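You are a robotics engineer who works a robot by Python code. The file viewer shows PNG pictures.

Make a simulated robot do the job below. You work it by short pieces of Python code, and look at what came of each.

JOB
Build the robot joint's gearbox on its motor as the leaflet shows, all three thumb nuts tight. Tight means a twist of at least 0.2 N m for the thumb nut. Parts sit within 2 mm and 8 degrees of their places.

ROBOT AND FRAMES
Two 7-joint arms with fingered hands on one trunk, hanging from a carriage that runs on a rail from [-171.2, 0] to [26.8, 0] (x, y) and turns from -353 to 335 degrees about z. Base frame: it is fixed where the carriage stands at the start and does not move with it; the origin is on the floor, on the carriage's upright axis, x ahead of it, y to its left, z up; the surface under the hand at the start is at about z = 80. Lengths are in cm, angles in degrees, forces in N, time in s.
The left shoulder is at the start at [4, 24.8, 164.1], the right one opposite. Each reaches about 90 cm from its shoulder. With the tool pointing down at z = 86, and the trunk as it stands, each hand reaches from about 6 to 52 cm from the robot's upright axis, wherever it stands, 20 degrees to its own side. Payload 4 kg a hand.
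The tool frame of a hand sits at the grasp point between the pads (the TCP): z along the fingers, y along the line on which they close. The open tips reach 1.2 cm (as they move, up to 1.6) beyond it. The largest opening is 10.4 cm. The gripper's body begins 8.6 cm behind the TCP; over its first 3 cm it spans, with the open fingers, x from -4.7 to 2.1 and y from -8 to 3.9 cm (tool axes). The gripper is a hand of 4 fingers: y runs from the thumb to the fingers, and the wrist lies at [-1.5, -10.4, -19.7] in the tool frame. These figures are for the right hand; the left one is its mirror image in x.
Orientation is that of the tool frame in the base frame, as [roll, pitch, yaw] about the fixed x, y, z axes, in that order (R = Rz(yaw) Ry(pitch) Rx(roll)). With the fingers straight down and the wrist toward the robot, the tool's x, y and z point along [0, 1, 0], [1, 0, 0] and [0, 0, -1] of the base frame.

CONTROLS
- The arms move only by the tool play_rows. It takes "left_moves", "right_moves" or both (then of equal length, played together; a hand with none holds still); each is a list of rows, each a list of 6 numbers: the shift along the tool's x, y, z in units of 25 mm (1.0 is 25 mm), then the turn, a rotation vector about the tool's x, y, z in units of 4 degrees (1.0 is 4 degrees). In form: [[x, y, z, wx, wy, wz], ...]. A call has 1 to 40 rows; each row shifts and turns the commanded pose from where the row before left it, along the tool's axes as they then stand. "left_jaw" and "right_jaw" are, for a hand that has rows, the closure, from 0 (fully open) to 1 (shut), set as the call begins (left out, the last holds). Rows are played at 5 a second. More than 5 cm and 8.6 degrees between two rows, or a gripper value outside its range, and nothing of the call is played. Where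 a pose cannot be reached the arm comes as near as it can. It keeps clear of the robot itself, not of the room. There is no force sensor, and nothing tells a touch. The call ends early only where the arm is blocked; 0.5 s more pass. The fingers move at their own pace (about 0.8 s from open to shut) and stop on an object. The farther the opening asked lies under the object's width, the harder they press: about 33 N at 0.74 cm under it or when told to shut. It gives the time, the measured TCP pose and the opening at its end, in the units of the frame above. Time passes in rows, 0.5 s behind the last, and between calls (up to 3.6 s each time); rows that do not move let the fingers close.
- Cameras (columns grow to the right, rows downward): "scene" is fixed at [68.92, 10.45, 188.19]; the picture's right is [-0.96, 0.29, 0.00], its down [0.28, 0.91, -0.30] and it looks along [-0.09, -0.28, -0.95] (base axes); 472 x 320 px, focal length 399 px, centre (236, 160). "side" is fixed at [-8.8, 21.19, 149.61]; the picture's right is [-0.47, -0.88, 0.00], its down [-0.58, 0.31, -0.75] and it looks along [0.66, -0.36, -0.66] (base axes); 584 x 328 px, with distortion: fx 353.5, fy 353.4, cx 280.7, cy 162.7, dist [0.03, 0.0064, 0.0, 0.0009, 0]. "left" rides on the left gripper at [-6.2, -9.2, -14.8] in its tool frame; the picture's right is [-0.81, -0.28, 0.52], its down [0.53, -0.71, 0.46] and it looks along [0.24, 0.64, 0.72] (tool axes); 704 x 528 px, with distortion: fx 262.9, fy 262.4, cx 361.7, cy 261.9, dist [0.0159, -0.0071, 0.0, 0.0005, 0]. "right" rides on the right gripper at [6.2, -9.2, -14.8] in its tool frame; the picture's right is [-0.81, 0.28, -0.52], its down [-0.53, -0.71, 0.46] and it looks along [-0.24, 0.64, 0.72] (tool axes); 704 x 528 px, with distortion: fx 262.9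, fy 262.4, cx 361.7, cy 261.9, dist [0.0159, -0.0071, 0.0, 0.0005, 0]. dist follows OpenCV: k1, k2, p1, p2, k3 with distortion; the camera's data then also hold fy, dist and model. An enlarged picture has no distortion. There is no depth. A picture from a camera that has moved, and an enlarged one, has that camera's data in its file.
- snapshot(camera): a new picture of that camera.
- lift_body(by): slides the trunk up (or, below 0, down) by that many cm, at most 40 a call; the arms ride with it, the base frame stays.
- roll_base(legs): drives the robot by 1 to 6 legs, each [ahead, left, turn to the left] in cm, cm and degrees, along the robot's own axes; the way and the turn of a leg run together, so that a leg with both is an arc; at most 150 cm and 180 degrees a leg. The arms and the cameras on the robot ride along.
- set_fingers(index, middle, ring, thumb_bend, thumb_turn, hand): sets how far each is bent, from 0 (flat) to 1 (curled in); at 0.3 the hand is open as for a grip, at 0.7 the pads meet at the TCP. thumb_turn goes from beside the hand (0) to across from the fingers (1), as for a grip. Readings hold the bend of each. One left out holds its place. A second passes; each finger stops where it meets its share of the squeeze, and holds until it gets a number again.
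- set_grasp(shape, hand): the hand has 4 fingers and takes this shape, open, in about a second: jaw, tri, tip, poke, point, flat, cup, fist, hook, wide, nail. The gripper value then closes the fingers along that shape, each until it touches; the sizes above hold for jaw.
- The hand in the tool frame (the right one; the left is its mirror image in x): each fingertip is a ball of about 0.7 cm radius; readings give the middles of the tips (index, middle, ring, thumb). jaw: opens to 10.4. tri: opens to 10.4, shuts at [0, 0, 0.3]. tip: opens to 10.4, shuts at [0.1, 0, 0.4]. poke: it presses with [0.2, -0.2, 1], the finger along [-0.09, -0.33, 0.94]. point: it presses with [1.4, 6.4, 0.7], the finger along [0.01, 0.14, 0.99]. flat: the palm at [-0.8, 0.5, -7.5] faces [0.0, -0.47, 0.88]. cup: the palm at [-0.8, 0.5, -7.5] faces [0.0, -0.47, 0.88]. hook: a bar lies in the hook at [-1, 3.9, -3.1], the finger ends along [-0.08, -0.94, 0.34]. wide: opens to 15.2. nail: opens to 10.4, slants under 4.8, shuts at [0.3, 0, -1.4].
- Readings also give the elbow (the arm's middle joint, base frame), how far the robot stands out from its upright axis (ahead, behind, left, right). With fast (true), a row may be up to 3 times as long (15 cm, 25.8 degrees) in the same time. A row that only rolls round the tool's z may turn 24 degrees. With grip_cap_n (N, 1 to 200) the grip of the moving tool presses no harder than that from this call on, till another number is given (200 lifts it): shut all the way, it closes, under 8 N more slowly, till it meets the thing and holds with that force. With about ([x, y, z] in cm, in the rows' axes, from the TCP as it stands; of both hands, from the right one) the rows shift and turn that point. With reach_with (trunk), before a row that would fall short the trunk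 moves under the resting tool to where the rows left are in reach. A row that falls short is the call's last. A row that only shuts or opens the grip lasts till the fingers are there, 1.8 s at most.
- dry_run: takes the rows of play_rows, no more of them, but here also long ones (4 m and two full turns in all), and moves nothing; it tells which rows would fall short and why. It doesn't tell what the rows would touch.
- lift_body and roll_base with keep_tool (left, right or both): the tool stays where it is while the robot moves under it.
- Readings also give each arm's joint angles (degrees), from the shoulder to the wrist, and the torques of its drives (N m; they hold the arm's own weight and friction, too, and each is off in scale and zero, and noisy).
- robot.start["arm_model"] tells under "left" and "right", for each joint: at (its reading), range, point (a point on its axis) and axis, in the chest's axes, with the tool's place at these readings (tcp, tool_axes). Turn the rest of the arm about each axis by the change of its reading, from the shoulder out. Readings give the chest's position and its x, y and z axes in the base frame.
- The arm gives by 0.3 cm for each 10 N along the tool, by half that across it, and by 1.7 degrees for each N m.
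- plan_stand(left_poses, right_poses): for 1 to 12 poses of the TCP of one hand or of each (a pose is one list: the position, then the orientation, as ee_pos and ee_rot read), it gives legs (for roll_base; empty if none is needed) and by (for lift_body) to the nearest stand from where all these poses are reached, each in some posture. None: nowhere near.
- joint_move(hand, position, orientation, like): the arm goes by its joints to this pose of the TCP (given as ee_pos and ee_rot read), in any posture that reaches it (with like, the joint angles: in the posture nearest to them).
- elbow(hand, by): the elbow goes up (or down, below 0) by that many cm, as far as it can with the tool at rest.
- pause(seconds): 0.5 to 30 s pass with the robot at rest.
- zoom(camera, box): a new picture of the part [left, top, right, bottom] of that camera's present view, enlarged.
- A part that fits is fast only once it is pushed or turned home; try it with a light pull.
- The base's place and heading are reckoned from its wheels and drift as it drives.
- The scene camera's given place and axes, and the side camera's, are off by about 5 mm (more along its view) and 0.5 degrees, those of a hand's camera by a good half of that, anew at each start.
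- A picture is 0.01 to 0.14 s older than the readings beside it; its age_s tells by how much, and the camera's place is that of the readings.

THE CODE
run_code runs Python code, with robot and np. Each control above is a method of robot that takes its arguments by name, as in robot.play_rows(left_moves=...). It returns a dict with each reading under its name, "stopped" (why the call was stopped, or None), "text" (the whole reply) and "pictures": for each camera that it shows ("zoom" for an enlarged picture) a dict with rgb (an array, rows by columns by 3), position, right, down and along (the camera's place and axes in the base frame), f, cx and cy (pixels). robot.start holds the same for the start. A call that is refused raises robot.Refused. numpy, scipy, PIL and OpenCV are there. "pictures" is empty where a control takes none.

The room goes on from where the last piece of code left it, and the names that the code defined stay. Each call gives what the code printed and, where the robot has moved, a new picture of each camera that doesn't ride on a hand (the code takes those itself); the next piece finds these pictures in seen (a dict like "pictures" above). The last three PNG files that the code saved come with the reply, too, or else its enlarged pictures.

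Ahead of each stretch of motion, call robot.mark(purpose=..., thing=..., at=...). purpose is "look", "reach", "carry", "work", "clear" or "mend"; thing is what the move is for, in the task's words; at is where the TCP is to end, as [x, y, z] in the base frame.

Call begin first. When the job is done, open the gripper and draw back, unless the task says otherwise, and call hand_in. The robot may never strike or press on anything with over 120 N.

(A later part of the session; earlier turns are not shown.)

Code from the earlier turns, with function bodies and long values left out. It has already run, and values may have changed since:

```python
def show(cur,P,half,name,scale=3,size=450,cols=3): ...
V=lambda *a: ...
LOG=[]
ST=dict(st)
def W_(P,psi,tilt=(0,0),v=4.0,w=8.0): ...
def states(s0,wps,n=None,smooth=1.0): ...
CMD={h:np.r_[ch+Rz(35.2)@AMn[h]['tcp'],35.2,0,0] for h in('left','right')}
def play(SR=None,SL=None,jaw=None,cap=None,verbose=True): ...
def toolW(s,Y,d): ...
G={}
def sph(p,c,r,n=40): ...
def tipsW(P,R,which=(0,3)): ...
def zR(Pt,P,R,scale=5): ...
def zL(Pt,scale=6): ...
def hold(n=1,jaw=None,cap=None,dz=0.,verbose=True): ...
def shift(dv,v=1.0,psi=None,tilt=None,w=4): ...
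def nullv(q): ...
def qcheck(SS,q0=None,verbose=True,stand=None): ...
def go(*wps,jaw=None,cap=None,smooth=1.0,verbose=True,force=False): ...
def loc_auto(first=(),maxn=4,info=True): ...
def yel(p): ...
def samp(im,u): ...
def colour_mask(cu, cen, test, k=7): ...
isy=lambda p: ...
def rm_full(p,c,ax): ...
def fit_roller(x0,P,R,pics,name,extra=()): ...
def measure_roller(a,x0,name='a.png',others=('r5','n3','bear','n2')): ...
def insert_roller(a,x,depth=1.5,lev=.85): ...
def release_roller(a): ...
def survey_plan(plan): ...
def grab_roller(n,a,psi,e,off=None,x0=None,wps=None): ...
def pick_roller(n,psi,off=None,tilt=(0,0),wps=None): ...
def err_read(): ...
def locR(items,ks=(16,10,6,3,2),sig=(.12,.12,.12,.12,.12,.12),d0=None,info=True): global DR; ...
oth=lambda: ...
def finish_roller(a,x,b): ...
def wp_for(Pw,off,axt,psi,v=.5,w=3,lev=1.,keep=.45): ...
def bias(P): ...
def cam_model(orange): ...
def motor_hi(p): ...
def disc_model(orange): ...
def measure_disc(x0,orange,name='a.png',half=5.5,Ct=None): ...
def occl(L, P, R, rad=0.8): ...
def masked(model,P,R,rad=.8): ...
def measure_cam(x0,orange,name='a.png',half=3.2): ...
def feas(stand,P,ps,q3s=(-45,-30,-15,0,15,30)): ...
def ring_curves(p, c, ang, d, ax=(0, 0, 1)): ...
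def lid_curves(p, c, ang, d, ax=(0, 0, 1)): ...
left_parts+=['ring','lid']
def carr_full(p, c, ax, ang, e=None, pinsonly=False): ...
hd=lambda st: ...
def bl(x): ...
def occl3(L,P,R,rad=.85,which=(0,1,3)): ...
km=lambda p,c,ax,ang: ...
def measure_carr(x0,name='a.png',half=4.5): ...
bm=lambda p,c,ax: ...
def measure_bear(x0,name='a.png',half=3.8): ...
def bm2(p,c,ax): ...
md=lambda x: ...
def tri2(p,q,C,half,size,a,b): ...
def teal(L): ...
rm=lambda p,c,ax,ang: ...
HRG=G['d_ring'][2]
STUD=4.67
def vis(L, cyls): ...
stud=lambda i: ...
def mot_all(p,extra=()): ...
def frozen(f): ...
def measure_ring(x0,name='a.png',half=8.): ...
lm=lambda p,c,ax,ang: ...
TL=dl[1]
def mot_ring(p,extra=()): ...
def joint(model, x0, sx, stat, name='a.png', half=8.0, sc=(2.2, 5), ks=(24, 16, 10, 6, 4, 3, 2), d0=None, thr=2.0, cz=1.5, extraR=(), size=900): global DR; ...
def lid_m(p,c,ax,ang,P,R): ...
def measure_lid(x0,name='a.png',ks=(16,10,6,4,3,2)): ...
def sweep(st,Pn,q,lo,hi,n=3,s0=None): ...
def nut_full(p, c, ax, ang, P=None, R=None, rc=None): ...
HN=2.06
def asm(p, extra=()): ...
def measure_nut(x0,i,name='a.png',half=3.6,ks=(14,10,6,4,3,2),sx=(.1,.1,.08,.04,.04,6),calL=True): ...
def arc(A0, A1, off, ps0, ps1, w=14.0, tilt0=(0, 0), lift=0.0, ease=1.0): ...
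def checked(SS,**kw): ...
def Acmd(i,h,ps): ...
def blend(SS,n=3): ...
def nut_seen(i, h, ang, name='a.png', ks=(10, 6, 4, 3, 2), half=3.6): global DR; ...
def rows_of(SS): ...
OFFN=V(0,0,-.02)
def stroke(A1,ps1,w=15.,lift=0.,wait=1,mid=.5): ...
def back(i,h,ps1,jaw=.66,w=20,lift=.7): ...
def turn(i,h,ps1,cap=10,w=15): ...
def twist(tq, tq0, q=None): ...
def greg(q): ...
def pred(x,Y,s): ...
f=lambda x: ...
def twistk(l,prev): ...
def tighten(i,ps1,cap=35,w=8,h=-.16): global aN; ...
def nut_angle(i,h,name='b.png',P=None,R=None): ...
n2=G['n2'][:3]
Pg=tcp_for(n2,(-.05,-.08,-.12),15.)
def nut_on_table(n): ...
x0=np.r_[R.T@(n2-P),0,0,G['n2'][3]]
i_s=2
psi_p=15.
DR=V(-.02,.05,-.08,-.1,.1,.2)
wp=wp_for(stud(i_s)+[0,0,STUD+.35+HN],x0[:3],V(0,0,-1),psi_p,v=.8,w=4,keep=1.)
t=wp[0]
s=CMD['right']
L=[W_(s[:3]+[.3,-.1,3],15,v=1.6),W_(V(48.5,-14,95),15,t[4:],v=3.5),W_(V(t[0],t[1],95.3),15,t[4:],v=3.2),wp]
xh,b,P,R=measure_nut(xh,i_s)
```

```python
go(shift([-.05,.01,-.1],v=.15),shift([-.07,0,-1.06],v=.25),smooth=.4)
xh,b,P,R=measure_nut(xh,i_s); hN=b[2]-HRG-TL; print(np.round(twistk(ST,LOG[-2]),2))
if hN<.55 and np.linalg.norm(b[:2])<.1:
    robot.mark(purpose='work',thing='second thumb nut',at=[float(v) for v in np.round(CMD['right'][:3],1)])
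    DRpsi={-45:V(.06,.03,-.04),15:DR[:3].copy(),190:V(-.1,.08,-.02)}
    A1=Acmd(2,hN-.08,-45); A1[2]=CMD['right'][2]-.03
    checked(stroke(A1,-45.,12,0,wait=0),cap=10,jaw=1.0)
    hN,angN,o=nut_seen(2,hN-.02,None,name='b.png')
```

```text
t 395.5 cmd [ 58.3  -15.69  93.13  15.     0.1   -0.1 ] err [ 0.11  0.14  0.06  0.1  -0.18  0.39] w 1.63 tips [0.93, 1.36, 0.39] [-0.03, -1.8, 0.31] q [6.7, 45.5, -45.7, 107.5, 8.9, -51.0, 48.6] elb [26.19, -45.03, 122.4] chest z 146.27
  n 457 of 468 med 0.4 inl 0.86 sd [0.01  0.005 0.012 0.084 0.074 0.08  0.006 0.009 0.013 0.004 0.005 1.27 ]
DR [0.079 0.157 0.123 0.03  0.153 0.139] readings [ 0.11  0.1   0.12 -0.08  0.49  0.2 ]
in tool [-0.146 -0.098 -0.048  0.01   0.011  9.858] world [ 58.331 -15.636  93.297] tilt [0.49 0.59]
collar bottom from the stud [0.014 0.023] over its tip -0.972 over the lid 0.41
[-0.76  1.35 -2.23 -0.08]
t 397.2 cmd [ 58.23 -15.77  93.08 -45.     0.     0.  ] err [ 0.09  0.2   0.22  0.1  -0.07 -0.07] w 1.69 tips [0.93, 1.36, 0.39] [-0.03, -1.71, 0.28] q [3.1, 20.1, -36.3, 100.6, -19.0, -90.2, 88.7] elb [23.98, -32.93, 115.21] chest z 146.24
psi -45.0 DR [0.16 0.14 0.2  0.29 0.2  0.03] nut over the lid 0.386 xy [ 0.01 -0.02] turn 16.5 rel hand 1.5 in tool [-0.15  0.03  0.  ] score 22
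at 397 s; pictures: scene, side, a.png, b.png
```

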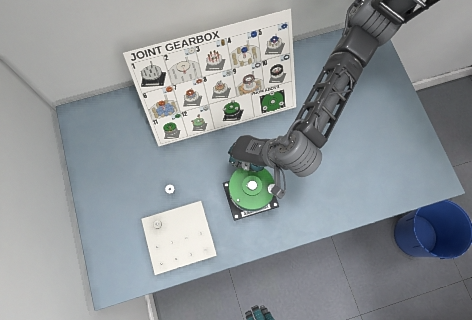

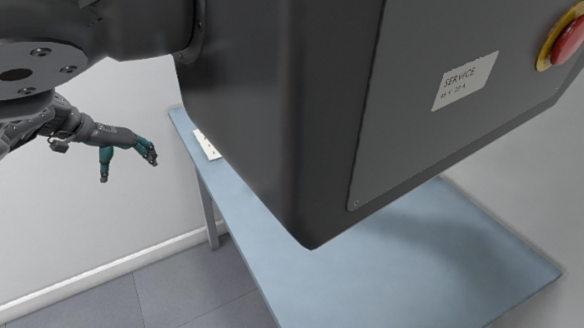

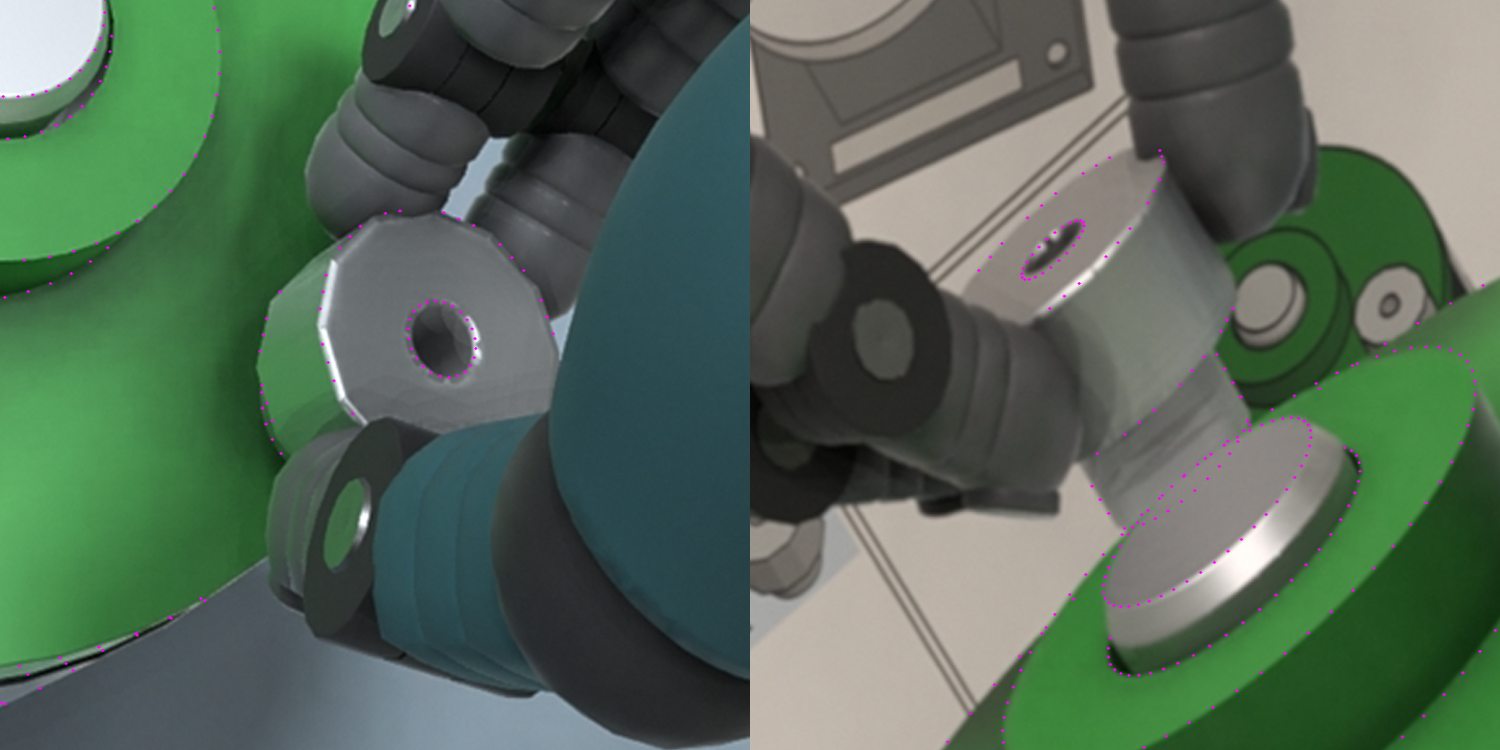

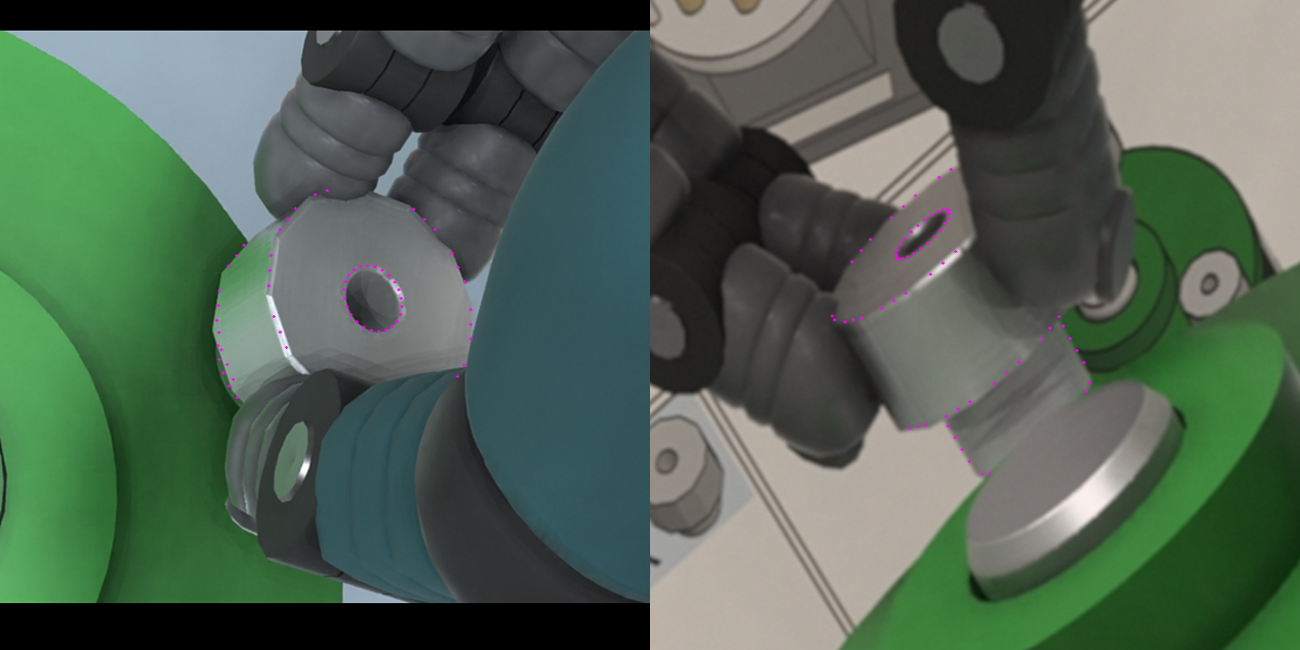

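```python
DRpsi={-45:V(.1,.05,.08),190:V(-.1,.08,-.02)}
def rundown(i,n,hi,lo,seat=.015):
    global hN
    for k in range(n):
        back(i,hN-.08,hi,w=19)
        if k==0:
            nut_seen(i,hN,None,name=None); DRpsi[190]=(DRpsi[190]+DR[:3]*2)/3
        prev=ST; turn(i,hN-.16,lo); tw=twistk(ST,prev)
        h2,_,o=nut_seen(i,hN-.06,None); print('>>> drop',round(hN-h2,3),'twist',np.round(tw,2)); d=hN-h2; hN=h2
        if hN<seat+.02 or tw[3]<-.15 or (d<.02 and k): break
rundown(2,5,190.,-45.)
```

```text
BAD end [  54   27  -85   63   87  -96 -147] j1min 2 j2 20 56 j4 62 109 |j5| 100 j6 -96 -30 |j7| 147 elbow y -48 step 35 rows 17
t 401.8 cmd [ 58.39 -15.82  93.19 190.     0.     0.  ] err [-0.04  0.07  0.07  0.7   0.02  0.41] w 3.65 tips [0.81, 2.43, 0.48] [0.0, -2.57, 0.34] q [56.1, 26.8, -88.7, 62.4, 89.4, -95.2, -147.7] elb [45.34, -33.18, 129.35] chest z 146.26
psi 190.0 DR [-0.08 -0.01  0.04  0.51  0.71  0.29] nut over the lid 0.396 xy [0.02 0.03] turn 9.1 rel hand 28.8 in tool [-0.11 -0.02 -0.05] score 46
t 406.9 cmd [ 58.19 -15.79  93.01 -45.     0.     0.  ] err [ 0.02  0.15  0.18  0.1   0.21 -0.07] w 1.8 tips [0.86, 1.49, 0.39] [0.06, -1.7, 0.37] q [2.6, 19.7, -35.6, 100.8, -19.4, -89.9, 88.2] elb [23.6, -32.68, 115.07] chest z 146.2
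psi -45.0 DR [ 0.15  0.1   0.21  0.36  0.22 -0.04] nut over the lid 0.325 xy [ 0.01 -0.04] turn 17.5 rel hand 2.6 in tool [-0.09  0.04  0.01] score 25
>>> drop 0.061 twist [-3.55 -1.9  -1.08 -0.  ]
BAD end [  54   27  -85   63   87  -96 -147] j1min 1 j2 19 56 j4 62 109 |j5| 100 j6 -96 -30 |j7| 147 elbow y -48 step 35 rows 17
t 411.7 cmd [ 58.38 -15.77  93.09 190.     0.     0.  ] err [ 0.04  0.11  0.21  0.2  -0.04  0.2 ] w 3.51 tips [0.91, 2.41, 0.4] [-0.01, -2.59, 0.26] q [55.6, 26.7, -87.7, 62.3, 88.7, -95.6, -147.3] elb [44.95, -33.29, 129.1] chest z 146.2
t 417.0 cmd [ 58.19 -15.79  92.95 -45.     0.     0.  ] err [ 0.03  0.1   0.2   0.1  -0.21  0.21] w 1.73 tips [0.91, 1.48, 0.42] [0.07, -1.8, 0.35] q [2.2, 19.1, -34.9, 100.8, -20.0, -90.0, 87.1] elb [23.24, -32.85, 115.07] chest z 146.11
psi -45.0 DR [ 0.11 -0.02  0.24 -0.06  0.47 -0.02] nut over the lid 0.259 xy [ 0.02 -0.03] turn -3.0 rel hand 12.1 in tool [ 0.03 -0.02  0.04] score 29
>>> drop 0.066 twist [-1.63  0.31 -1.49  0.  ]
BAD end [  54   27  -85   63   86  -96 -147] j1min 0 j2 19 56 j4 62 109 |j5| 100 j6 -96 -30 |j7| 147 elbow y -48 step 35 rows 17
t 421.6 cmd [ 58.38 -15.77  93.03 190.     0.     0.  ] err [ 0.05  0.11  0.2   0.1  -0.21  0.06] w 3.52 tips [0.76, 2.49, 0.4] [0.03, -2.62, 0.31] q [54.9, 26.6, -86.5, 62.1, 87.8, -96.1, -147.3] elb [44.7, -33.02, 128.55] chest z 146.16
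t 426.8 cmd [ 58.19 -15.79  92.89 -45.     0.     0.  ] err [ 0.08  0.03  0.35  0.2  -0.07 -0.07] w 1.76 tips [0.92, 1.5, 0.37] [0.12, -1.81, 0.3] q [1.8, 18.8, -34.3, 100.7, -20.4, -89.4, 87.0] elb [22.94, -32.55, 115.02] chest z 146.15
psi -45.0 DR [ 0.09 -0.04  0.25  0.06  0.18  0.48] nut over the lid 0.193 xy [ 0.02 -0.03] turn 5.7 rel hand 20.2 in tool [ 0.06 -0.02  0.05] score 24
>>> drop 0.066 twist [ 1.61  1.96 -1.42 -0.03]
t 431.3 cmd [ 58.38 -15.77  92.96 190.     0.     0.  ] err [0.11 0.09 0.23 0.1  0.21 0.54] w 3.82 tips [0.8, 2.56, 0.4] [0.02, -2.64, 0.37] q [54.7, 26.4, -86.2, 61.7, 87.9, -96.2, -147.8] elb [44.56, -32.83, 128.85] chest z 146.17
t 436.6 cmd [ 58.19 -15.79  92.82 -45.     0.     0.  ] err [-0.01  0.01  0.26  0.1  -0.    0.14] w 2.05 tips [0.98, 1.61, 0.41] [0.03, -1.72, 0.21] q [1.3, 18.2, -33.8, 100.6, -21.0, -89.2, 86.5] elb [23.03, -32.06, 114.81] chest z 146.2
psi -45.0 DR [-0.02 -0.04  0.2   0.11  0.45  0.24] nut over the lid 0.139 xy [ 0.02 -0.03] turn 16.7 rel hand 1.5 in tool [ 0.14  0.06 -0.01] score 26
>>> drop 0.053 twist [ 0.38  2.36 -1.07 -0.02]
t 441.2 cmd [ 58.38 -15.77  92.91 190.     0.     0.  ] err [ 0.14  0.26  0.04  0.   -0.03  0.2 ] w 3.43 tips [0.93, 2.38, 0.41] [0.09, -2.43, 0.34] q [54.7, 26.6, -86.3, 62.0, 87.7, -95.9, -147.5] elb [44.91, -32.87, 128.66] chest z 146.15
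t 446.6 cmd [ 58.19 -15.79  92.77 -45.     0.     0.  ] err [ 0.04  0.26  0.31  0.1  -0.28 -0.  ] w 1.9 tips [0.88, 1.53, 0.44] [0.09, -1.55, 0.31] q [1.1, 17.4, -33.3, 100.4, -21.9, -89.1, 86.1] elb [22.93, -31.7, 114.76] chest z 146.19
psi -45.0 DR [ 0.03  0.13  0.26 -0.11  0.41 -0.13] nut over the lid 0.082 xy [ 0.02 -0.02] turn 22.6 rel hand 7.7 in tool [-0.    0.14  0.06] score 23
>>> drop 0.057 twist [-1.34  0.38 -1.23 -0.03]
at 447 s; pictures: scene, side, a.png
```

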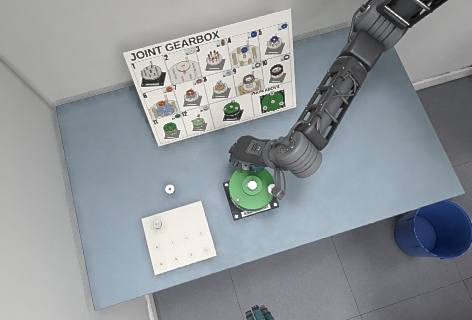

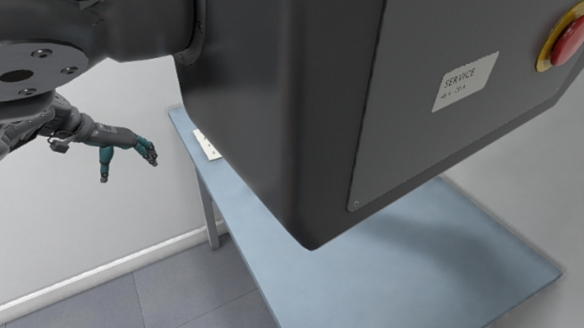

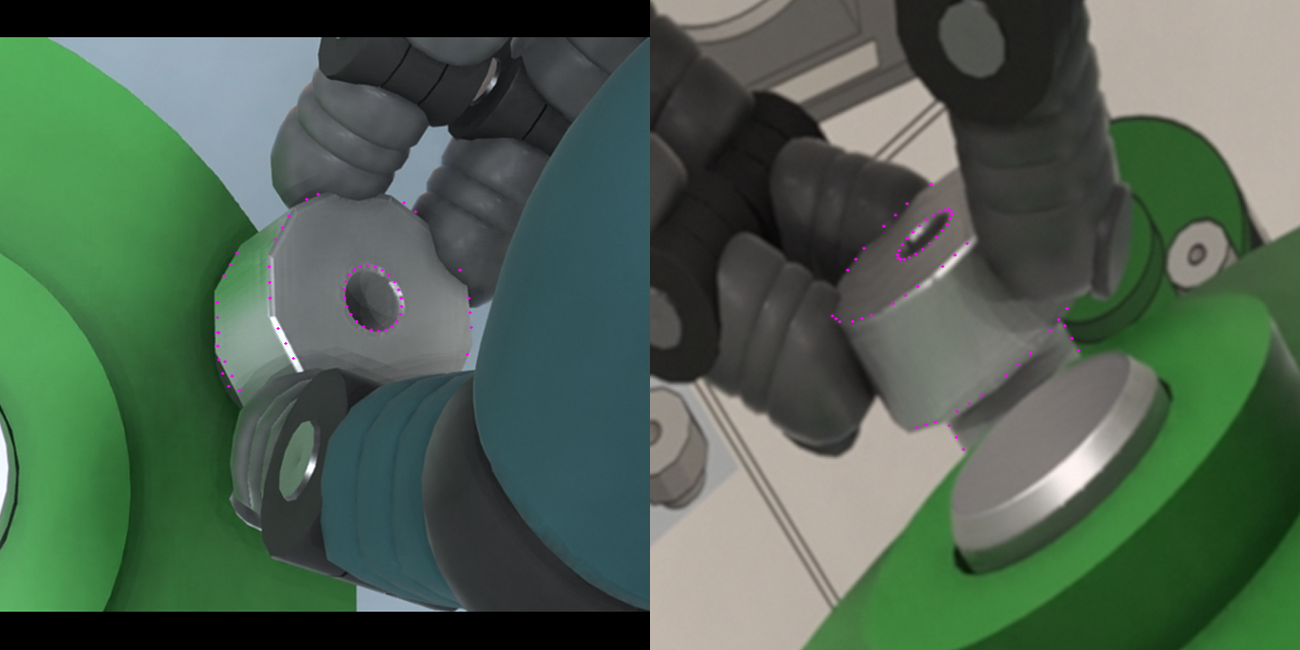

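```python
DRpsi={-45:V(.06,.03,.2),190:V(0,.05,.14)}
back(2,hN-.1,190.,w=19); prev=ST
turn(2,hN-.17,-45.); tw=twistk(ST,prev)
h2,_,o=nut_seen(2,hN-.06,None); print('>>> drop',round(hN-h2,3),'twist',np.round(tw,2),ST['right_fingertips']); hN=h2; aN=nut_angle(2,hN)
```

```text
t 451.3 cmd [ 58.29 -15.79  92.71 190.     0.     0.  ] err [-0.    0.33  0.22 -0.2  -0.07  0.39] w 3.64 tips [0.86, 2.46, 0.44] [0.01, -2.48, 0.31] q [54.1, 26.2, -85.6, 61.4, 87.2, -96.2, -147.4] elb [44.78, -32.7, 128.37] chest z 146.23
t 456.3 cmd [ 58.23 -15.77  92.58 -45.     0.     0.  ] err [-0.05  0.04  0.26 -0.2  -0.14  0.  ] w 1.86 tips [0.9, 1.59, 0.3] [0.03, -1.67, 0.32] q [0.5, 16.3, -32.2, 100.0, -23.0, -88.5, 85.4] elb [22.31, -31.55, 114.97] chest z 146.21
psi -45.0 DR [-0.02  0.03  0.34  0.18  0.22 -0.13] nut over the lid 0.032 xy [ 0.02 -0.02] turn 22.2 rel hand 7.3 in tool [0.06 0.09 0.  ] score 27
>>> drop 0.05 twist [ 2.51  0.62 -3.3   0.  ] [[0.9, 1.59, 0.3], [-0.9, 1.49, 0.32], [-2.5, -0.39, -6.6], [0.03, -1.67, 0.32]]
corner at 4.5 coherence 0.27
at 456 s; pictures: scene, side, a.png, b.png
```

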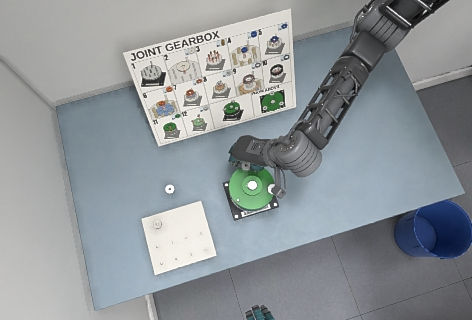

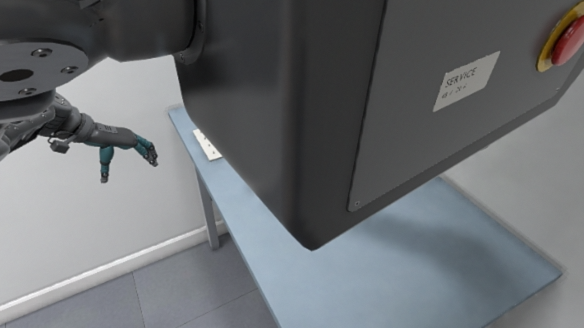

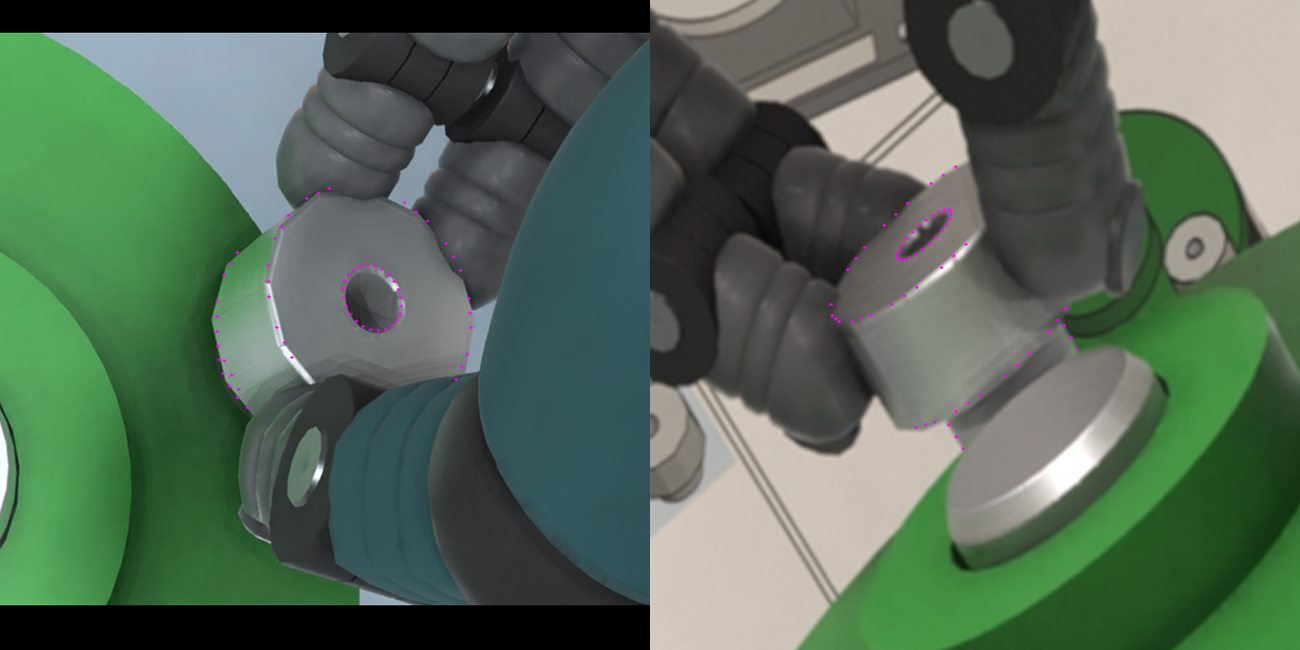

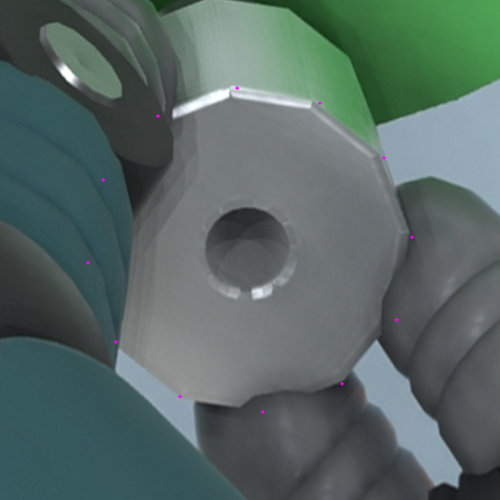

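```python
print(OFFN)
nut_seen(2,0.02,None); nut_angle(2,0.01)
```

```text
[ 0.    0.   -0.02]
psi -45.0 DR [-0.02  0.03  0.34  0.17  0.22 -0.12] nut over the lid 0.012 xy [ 0.01 -0.03] turn 2.1 rel hand 17.2 in tool [0.04 0.09 0.02] score 29
corner at 4.4 coherence 0.25
at 456 s; pictures: a.png, b.png
```

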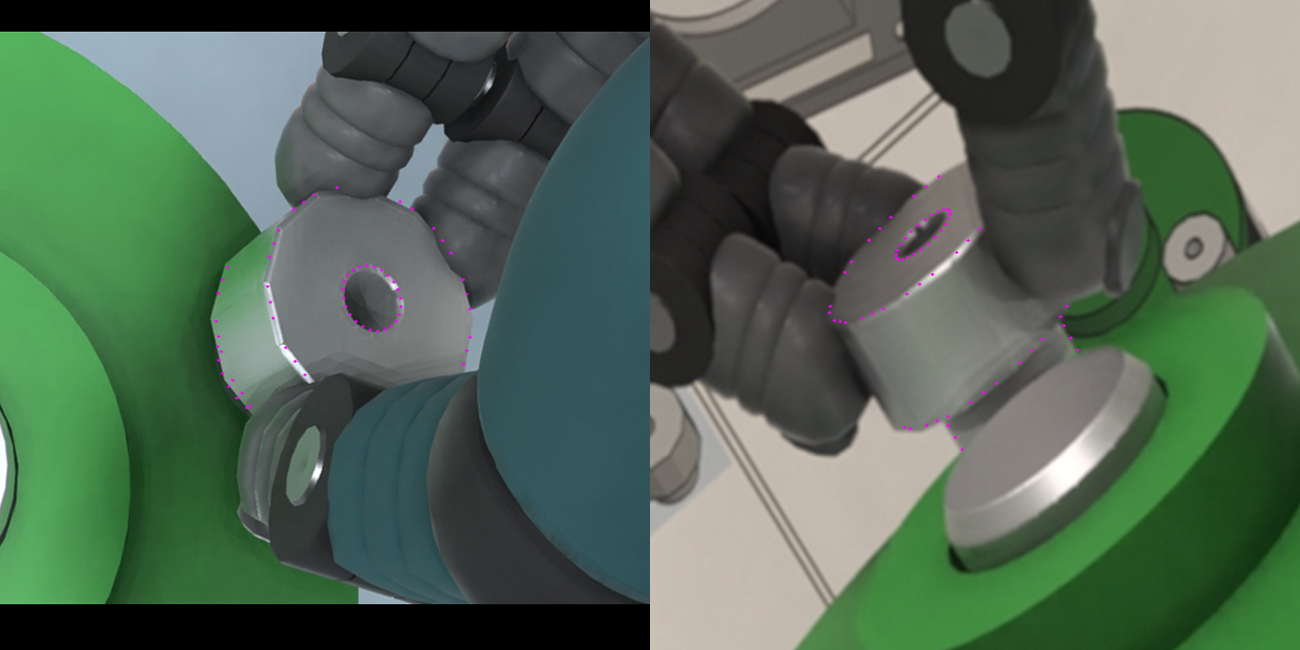

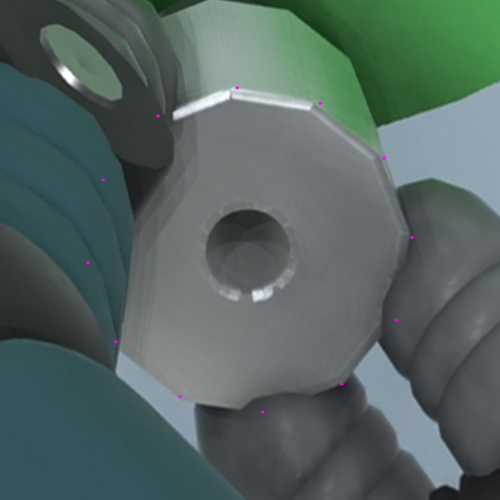

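```python
robot.mark(purpose='work',thing='thumb nut',at=[float(v) for v in Acmd(2,-.36,35.)])
back(2,-.36,35.,w=16,lift=.4)
nut_seen(2,0.015,None); aN=nut_angle(2,0.01)
```

```text
t 459.2 cmd [ 58.25 -15.78  92.33  35.     0.     0.  ] err [ 0.1   0.21  0.16 -0.2   0.11  0.2 ] w 3.51 tips [0.97, 2.47, 0.42] [-0.04, -2.62, 0.28] q [10.8, 50.0, -48.8, 104.0, 27.4, -38.8, 23.2] elb [27.21, -46.98, 124.31] chest z 146.21
psi 35.0 DR [ 0.09  0.21  0.28  0.28 -0.1  -0.29] nut over the lid 0.025 xy [0.02 0.02] turn 5.8 rel hand 1.1 in tool [-0.1  -0.11 -0.3 ] score 39
corner at 6.4 coherence 0.51
at 459 s; pictures: scene, side, a.png, b.png
```

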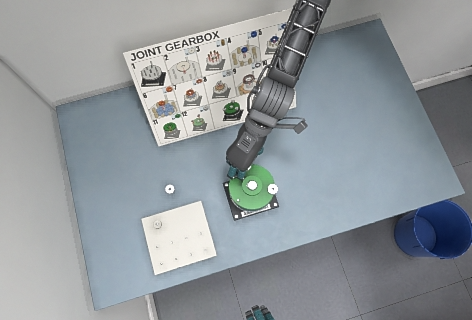

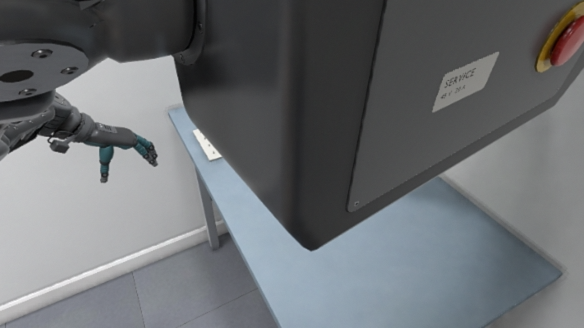

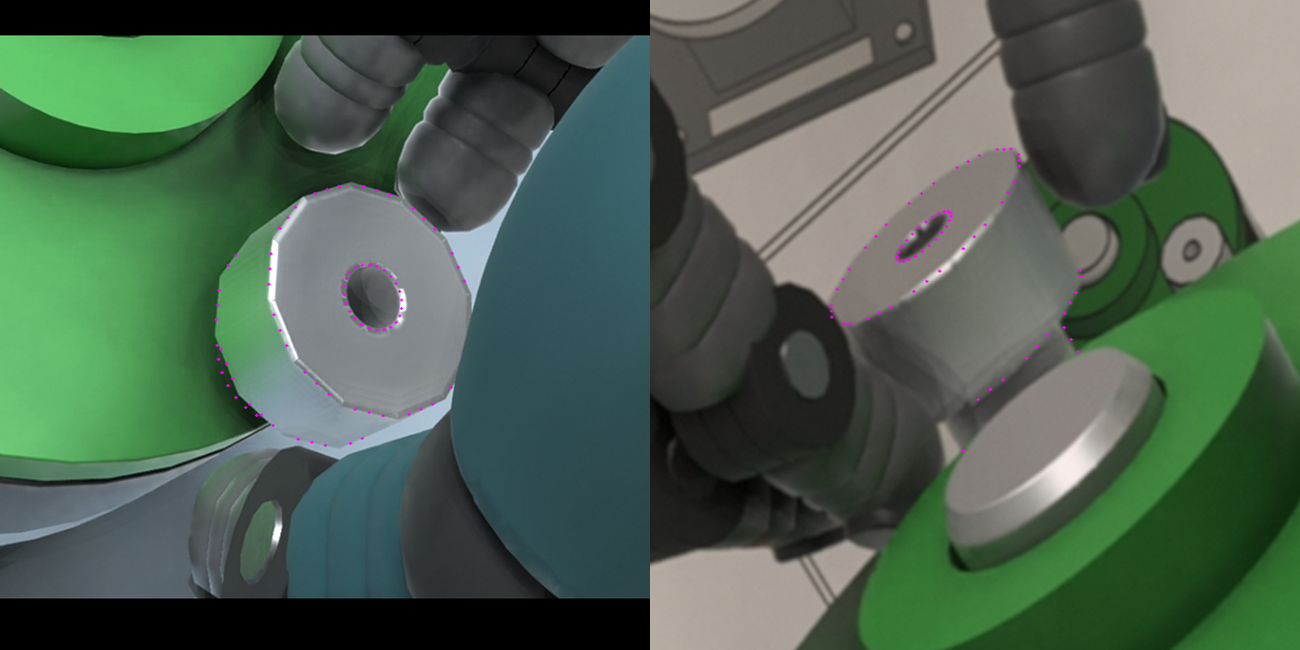

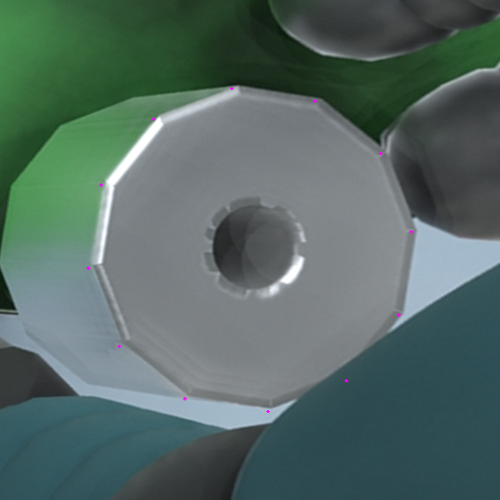

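```python
DRpsi[35]=np.array([.06,.12,.25])
robot.mark(purpose='work',thing='thumb nut',at=[float(v) for v in Acmd(2,-.36,-10.)])
tighten(2,-10.,cap=24,w=8,h=-.36)
```

```text
t 461.6 cmd [ 58.23 -15.81  92.29 -10.     0.     0.  ] err [-0.05  0.28  0.2  -0.2   0.04  0.2 ] w 1.6 tips [0.9, 1.4, 0.4] [-0.04, -1.66, 0.19] q [-1.2, 31.1, -35.7, 106.2, -8.3, -67.1, 63.4] elb [22.43, -39.15, 117.66] chest z 146.25
psi -10.0 DR [ 0.02  0.29  0.24  0.04 -0.    0.03] nut over the lid 0.026 xy [0.02 0.04] turn 21.5 rel hand 1.5 in tool [-0.17  0.09 -0.39] score 26
corner at 20.3 coherence 0.31
hand turned 45.0 nut turned (mod 30) 16.076485 force, twist [-0.56 -3.26 -0.88 -0.14] j7 -0.04 [[0.9, 1.4, 0.4], [-1.03, 1.48, 0.32], [-2.45, -0.46, -6.46], [-0.04, -1.66, 0.19]]
at 462 s; pictures: scene, side, a.png, b.png
```

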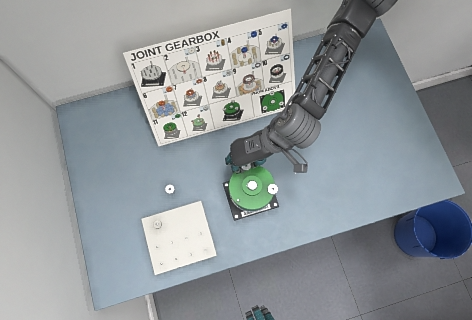

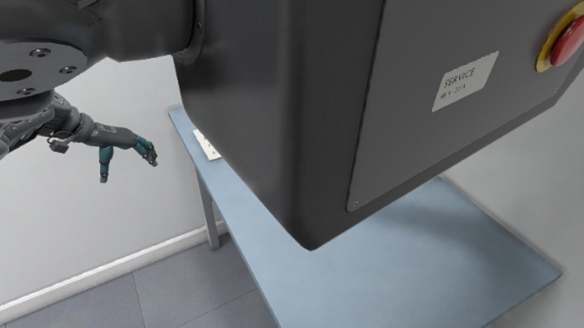

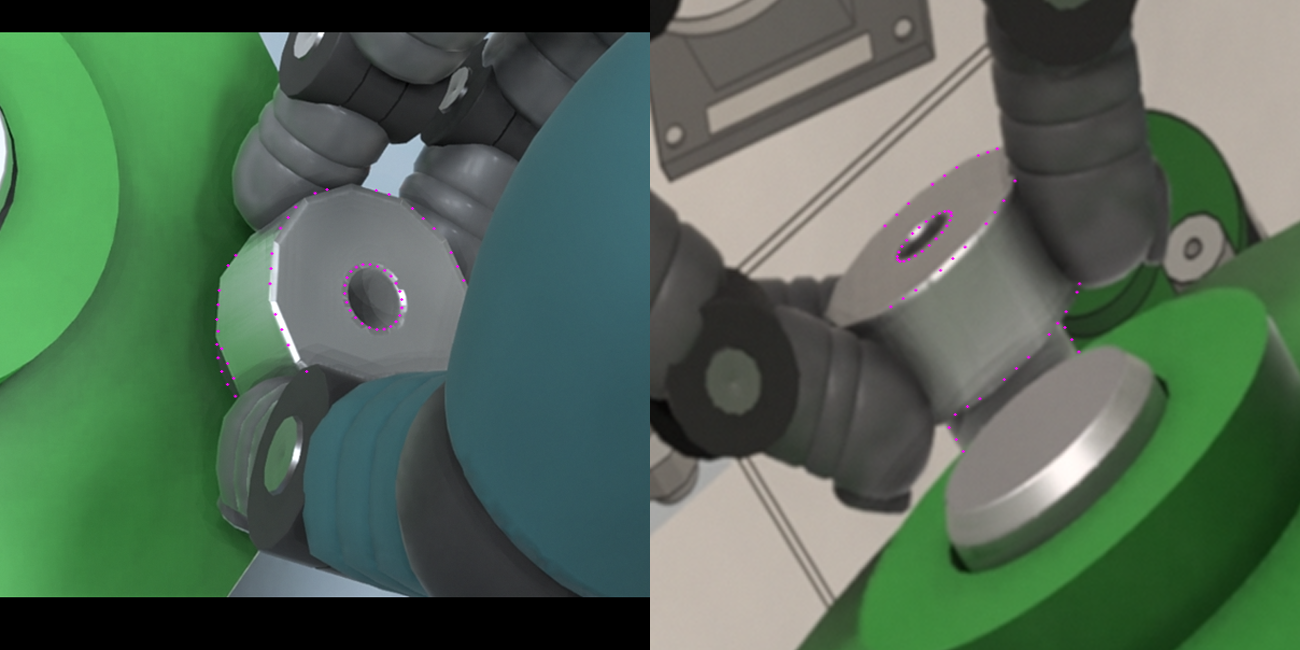

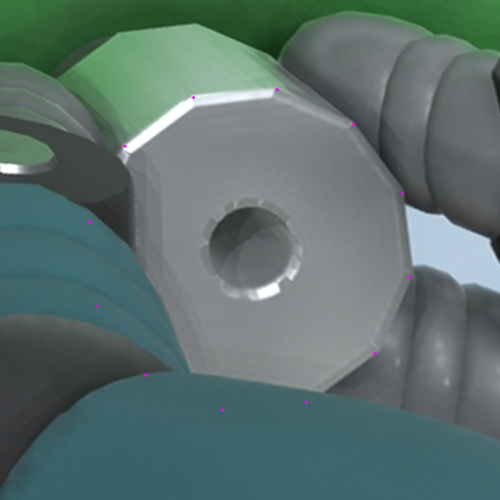

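```python
robot.mark(purpose='work',thing='thumb nut',at=[float(v) for v in Acmd(2,-.36,-32.)])
tighten(2,-32.,cap=24,w=6,h=-.36)
```

```text
t 462.9 cmd [ 58.23 -15.79  92.3  -32.     0.     0.  ] err [ 0.1   0.32  0.09 -0.2   0.02  0.22] w 1.62 tips [0.9, 1.4, 0.4] [-0.04, -1.66, 0.19] q [-0.7, 21.5, -33.6, 102.6, -18.6, -80.6, 77.7] elb [21.95, -34.02, 115.71] chest z 146.24
psi -32.0 DR [ 0.09  0.28  0.27 -0.13  0.1  -0.28] nut over the lid 0.027 xy [0.03 0.02] turn -1.5 rel hand 0.8 in tool [-0.18  0.12 -0.35] score 30
corner at 29.2 coherence 0.3
hand turned 22.0 nut turned (mod 30) 21.12754 force, twist [-2.19 -4.38 -0.13 -0.15] j7 -0.09 [[0.9, 1.4, 0.4], [-1.03, 1.48, 0.32], [-2.45, -0.46, -6.46], [-0.04, -1.66, 0.19]]
at 463 s; pictures: scene, side, a.png, b.png
```

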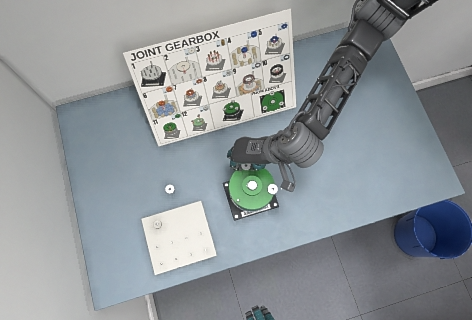

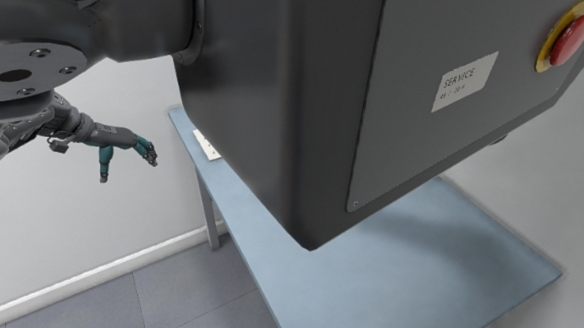

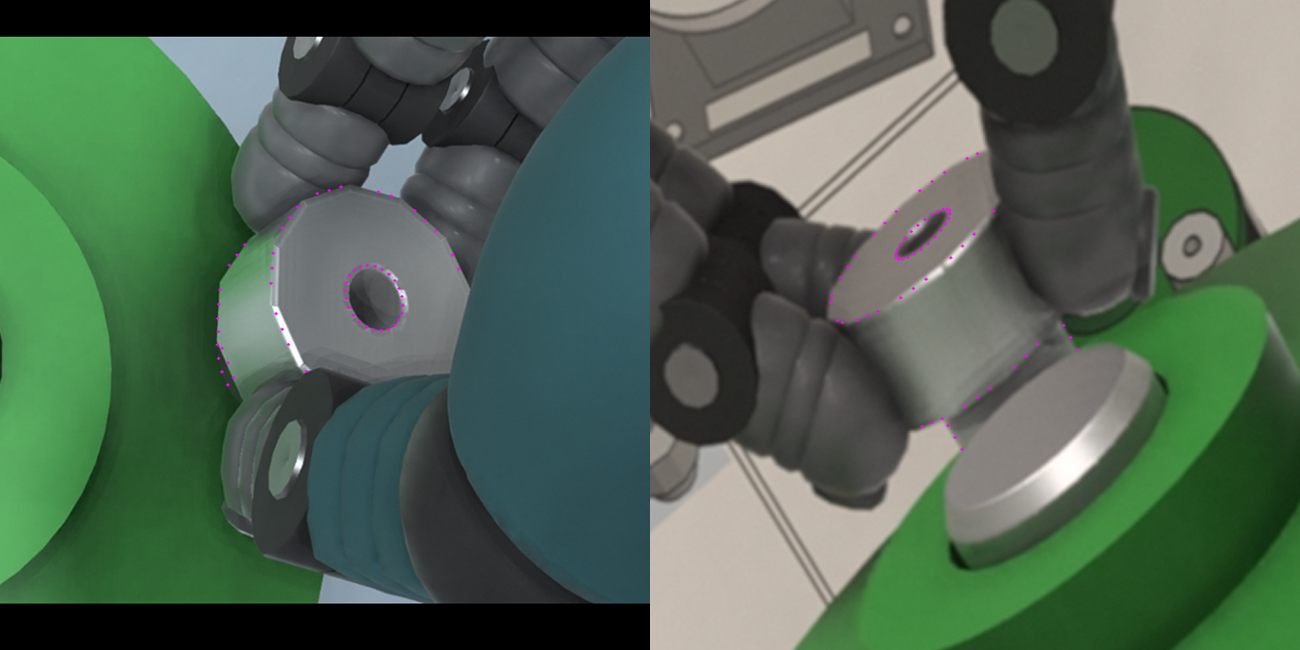

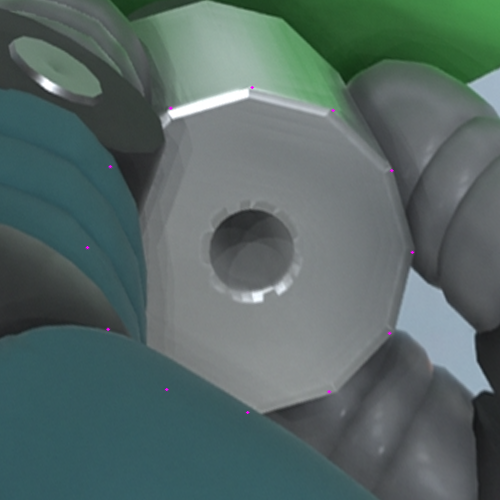

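```python
DRpsi[-45]=np.array([.04,-.02,.2])
robot.mark(purpose='work',thing='thumb nut',at=[float(v) for v in Acmd(2,-.36,-56.)])
tighten(2,-56.,cap=24,w=6,h=-.36)
```

```text
t 464.3 cmd [ 58.25 -15.72  92.31 -56.     0.     0.  ] err [ 0.18  0.27  0.27 -0.2  -0.08 -0.06] w 1.59 tips [0.82, 1.37, 0.36] [-0.05, -1.63, 0.28] q [2.5, 12.4, -31.4, 96.0, -25.2, -94.0, 92.9] elb [23.41, -28.92, 114.38] chest z 146.19
psi -56.0 DR [ 0.15  0.19  0.25 -0.13  0.18 -0.01] nut over the lid 0.022 xy [0.01 0.01] turn 4.3 rel hand 0.3 in tool [-0.19  0.11 -0.35] score 22
corner at 3.5 coherence 0.33
hand turned 24.0 nut turned (mod 30) 25.651623 force, twist [-3.49 -3.47 -0.7  -0.16] j7 -0.06 [[0.82, 1.37, 0.36], [-1.03, 1.48, 0.32], [-2.55, -0.43, -6.48], [-0.05, -1.63, 0.28]]
at 464 s; pictures: scene, side, a.png, b.png
```

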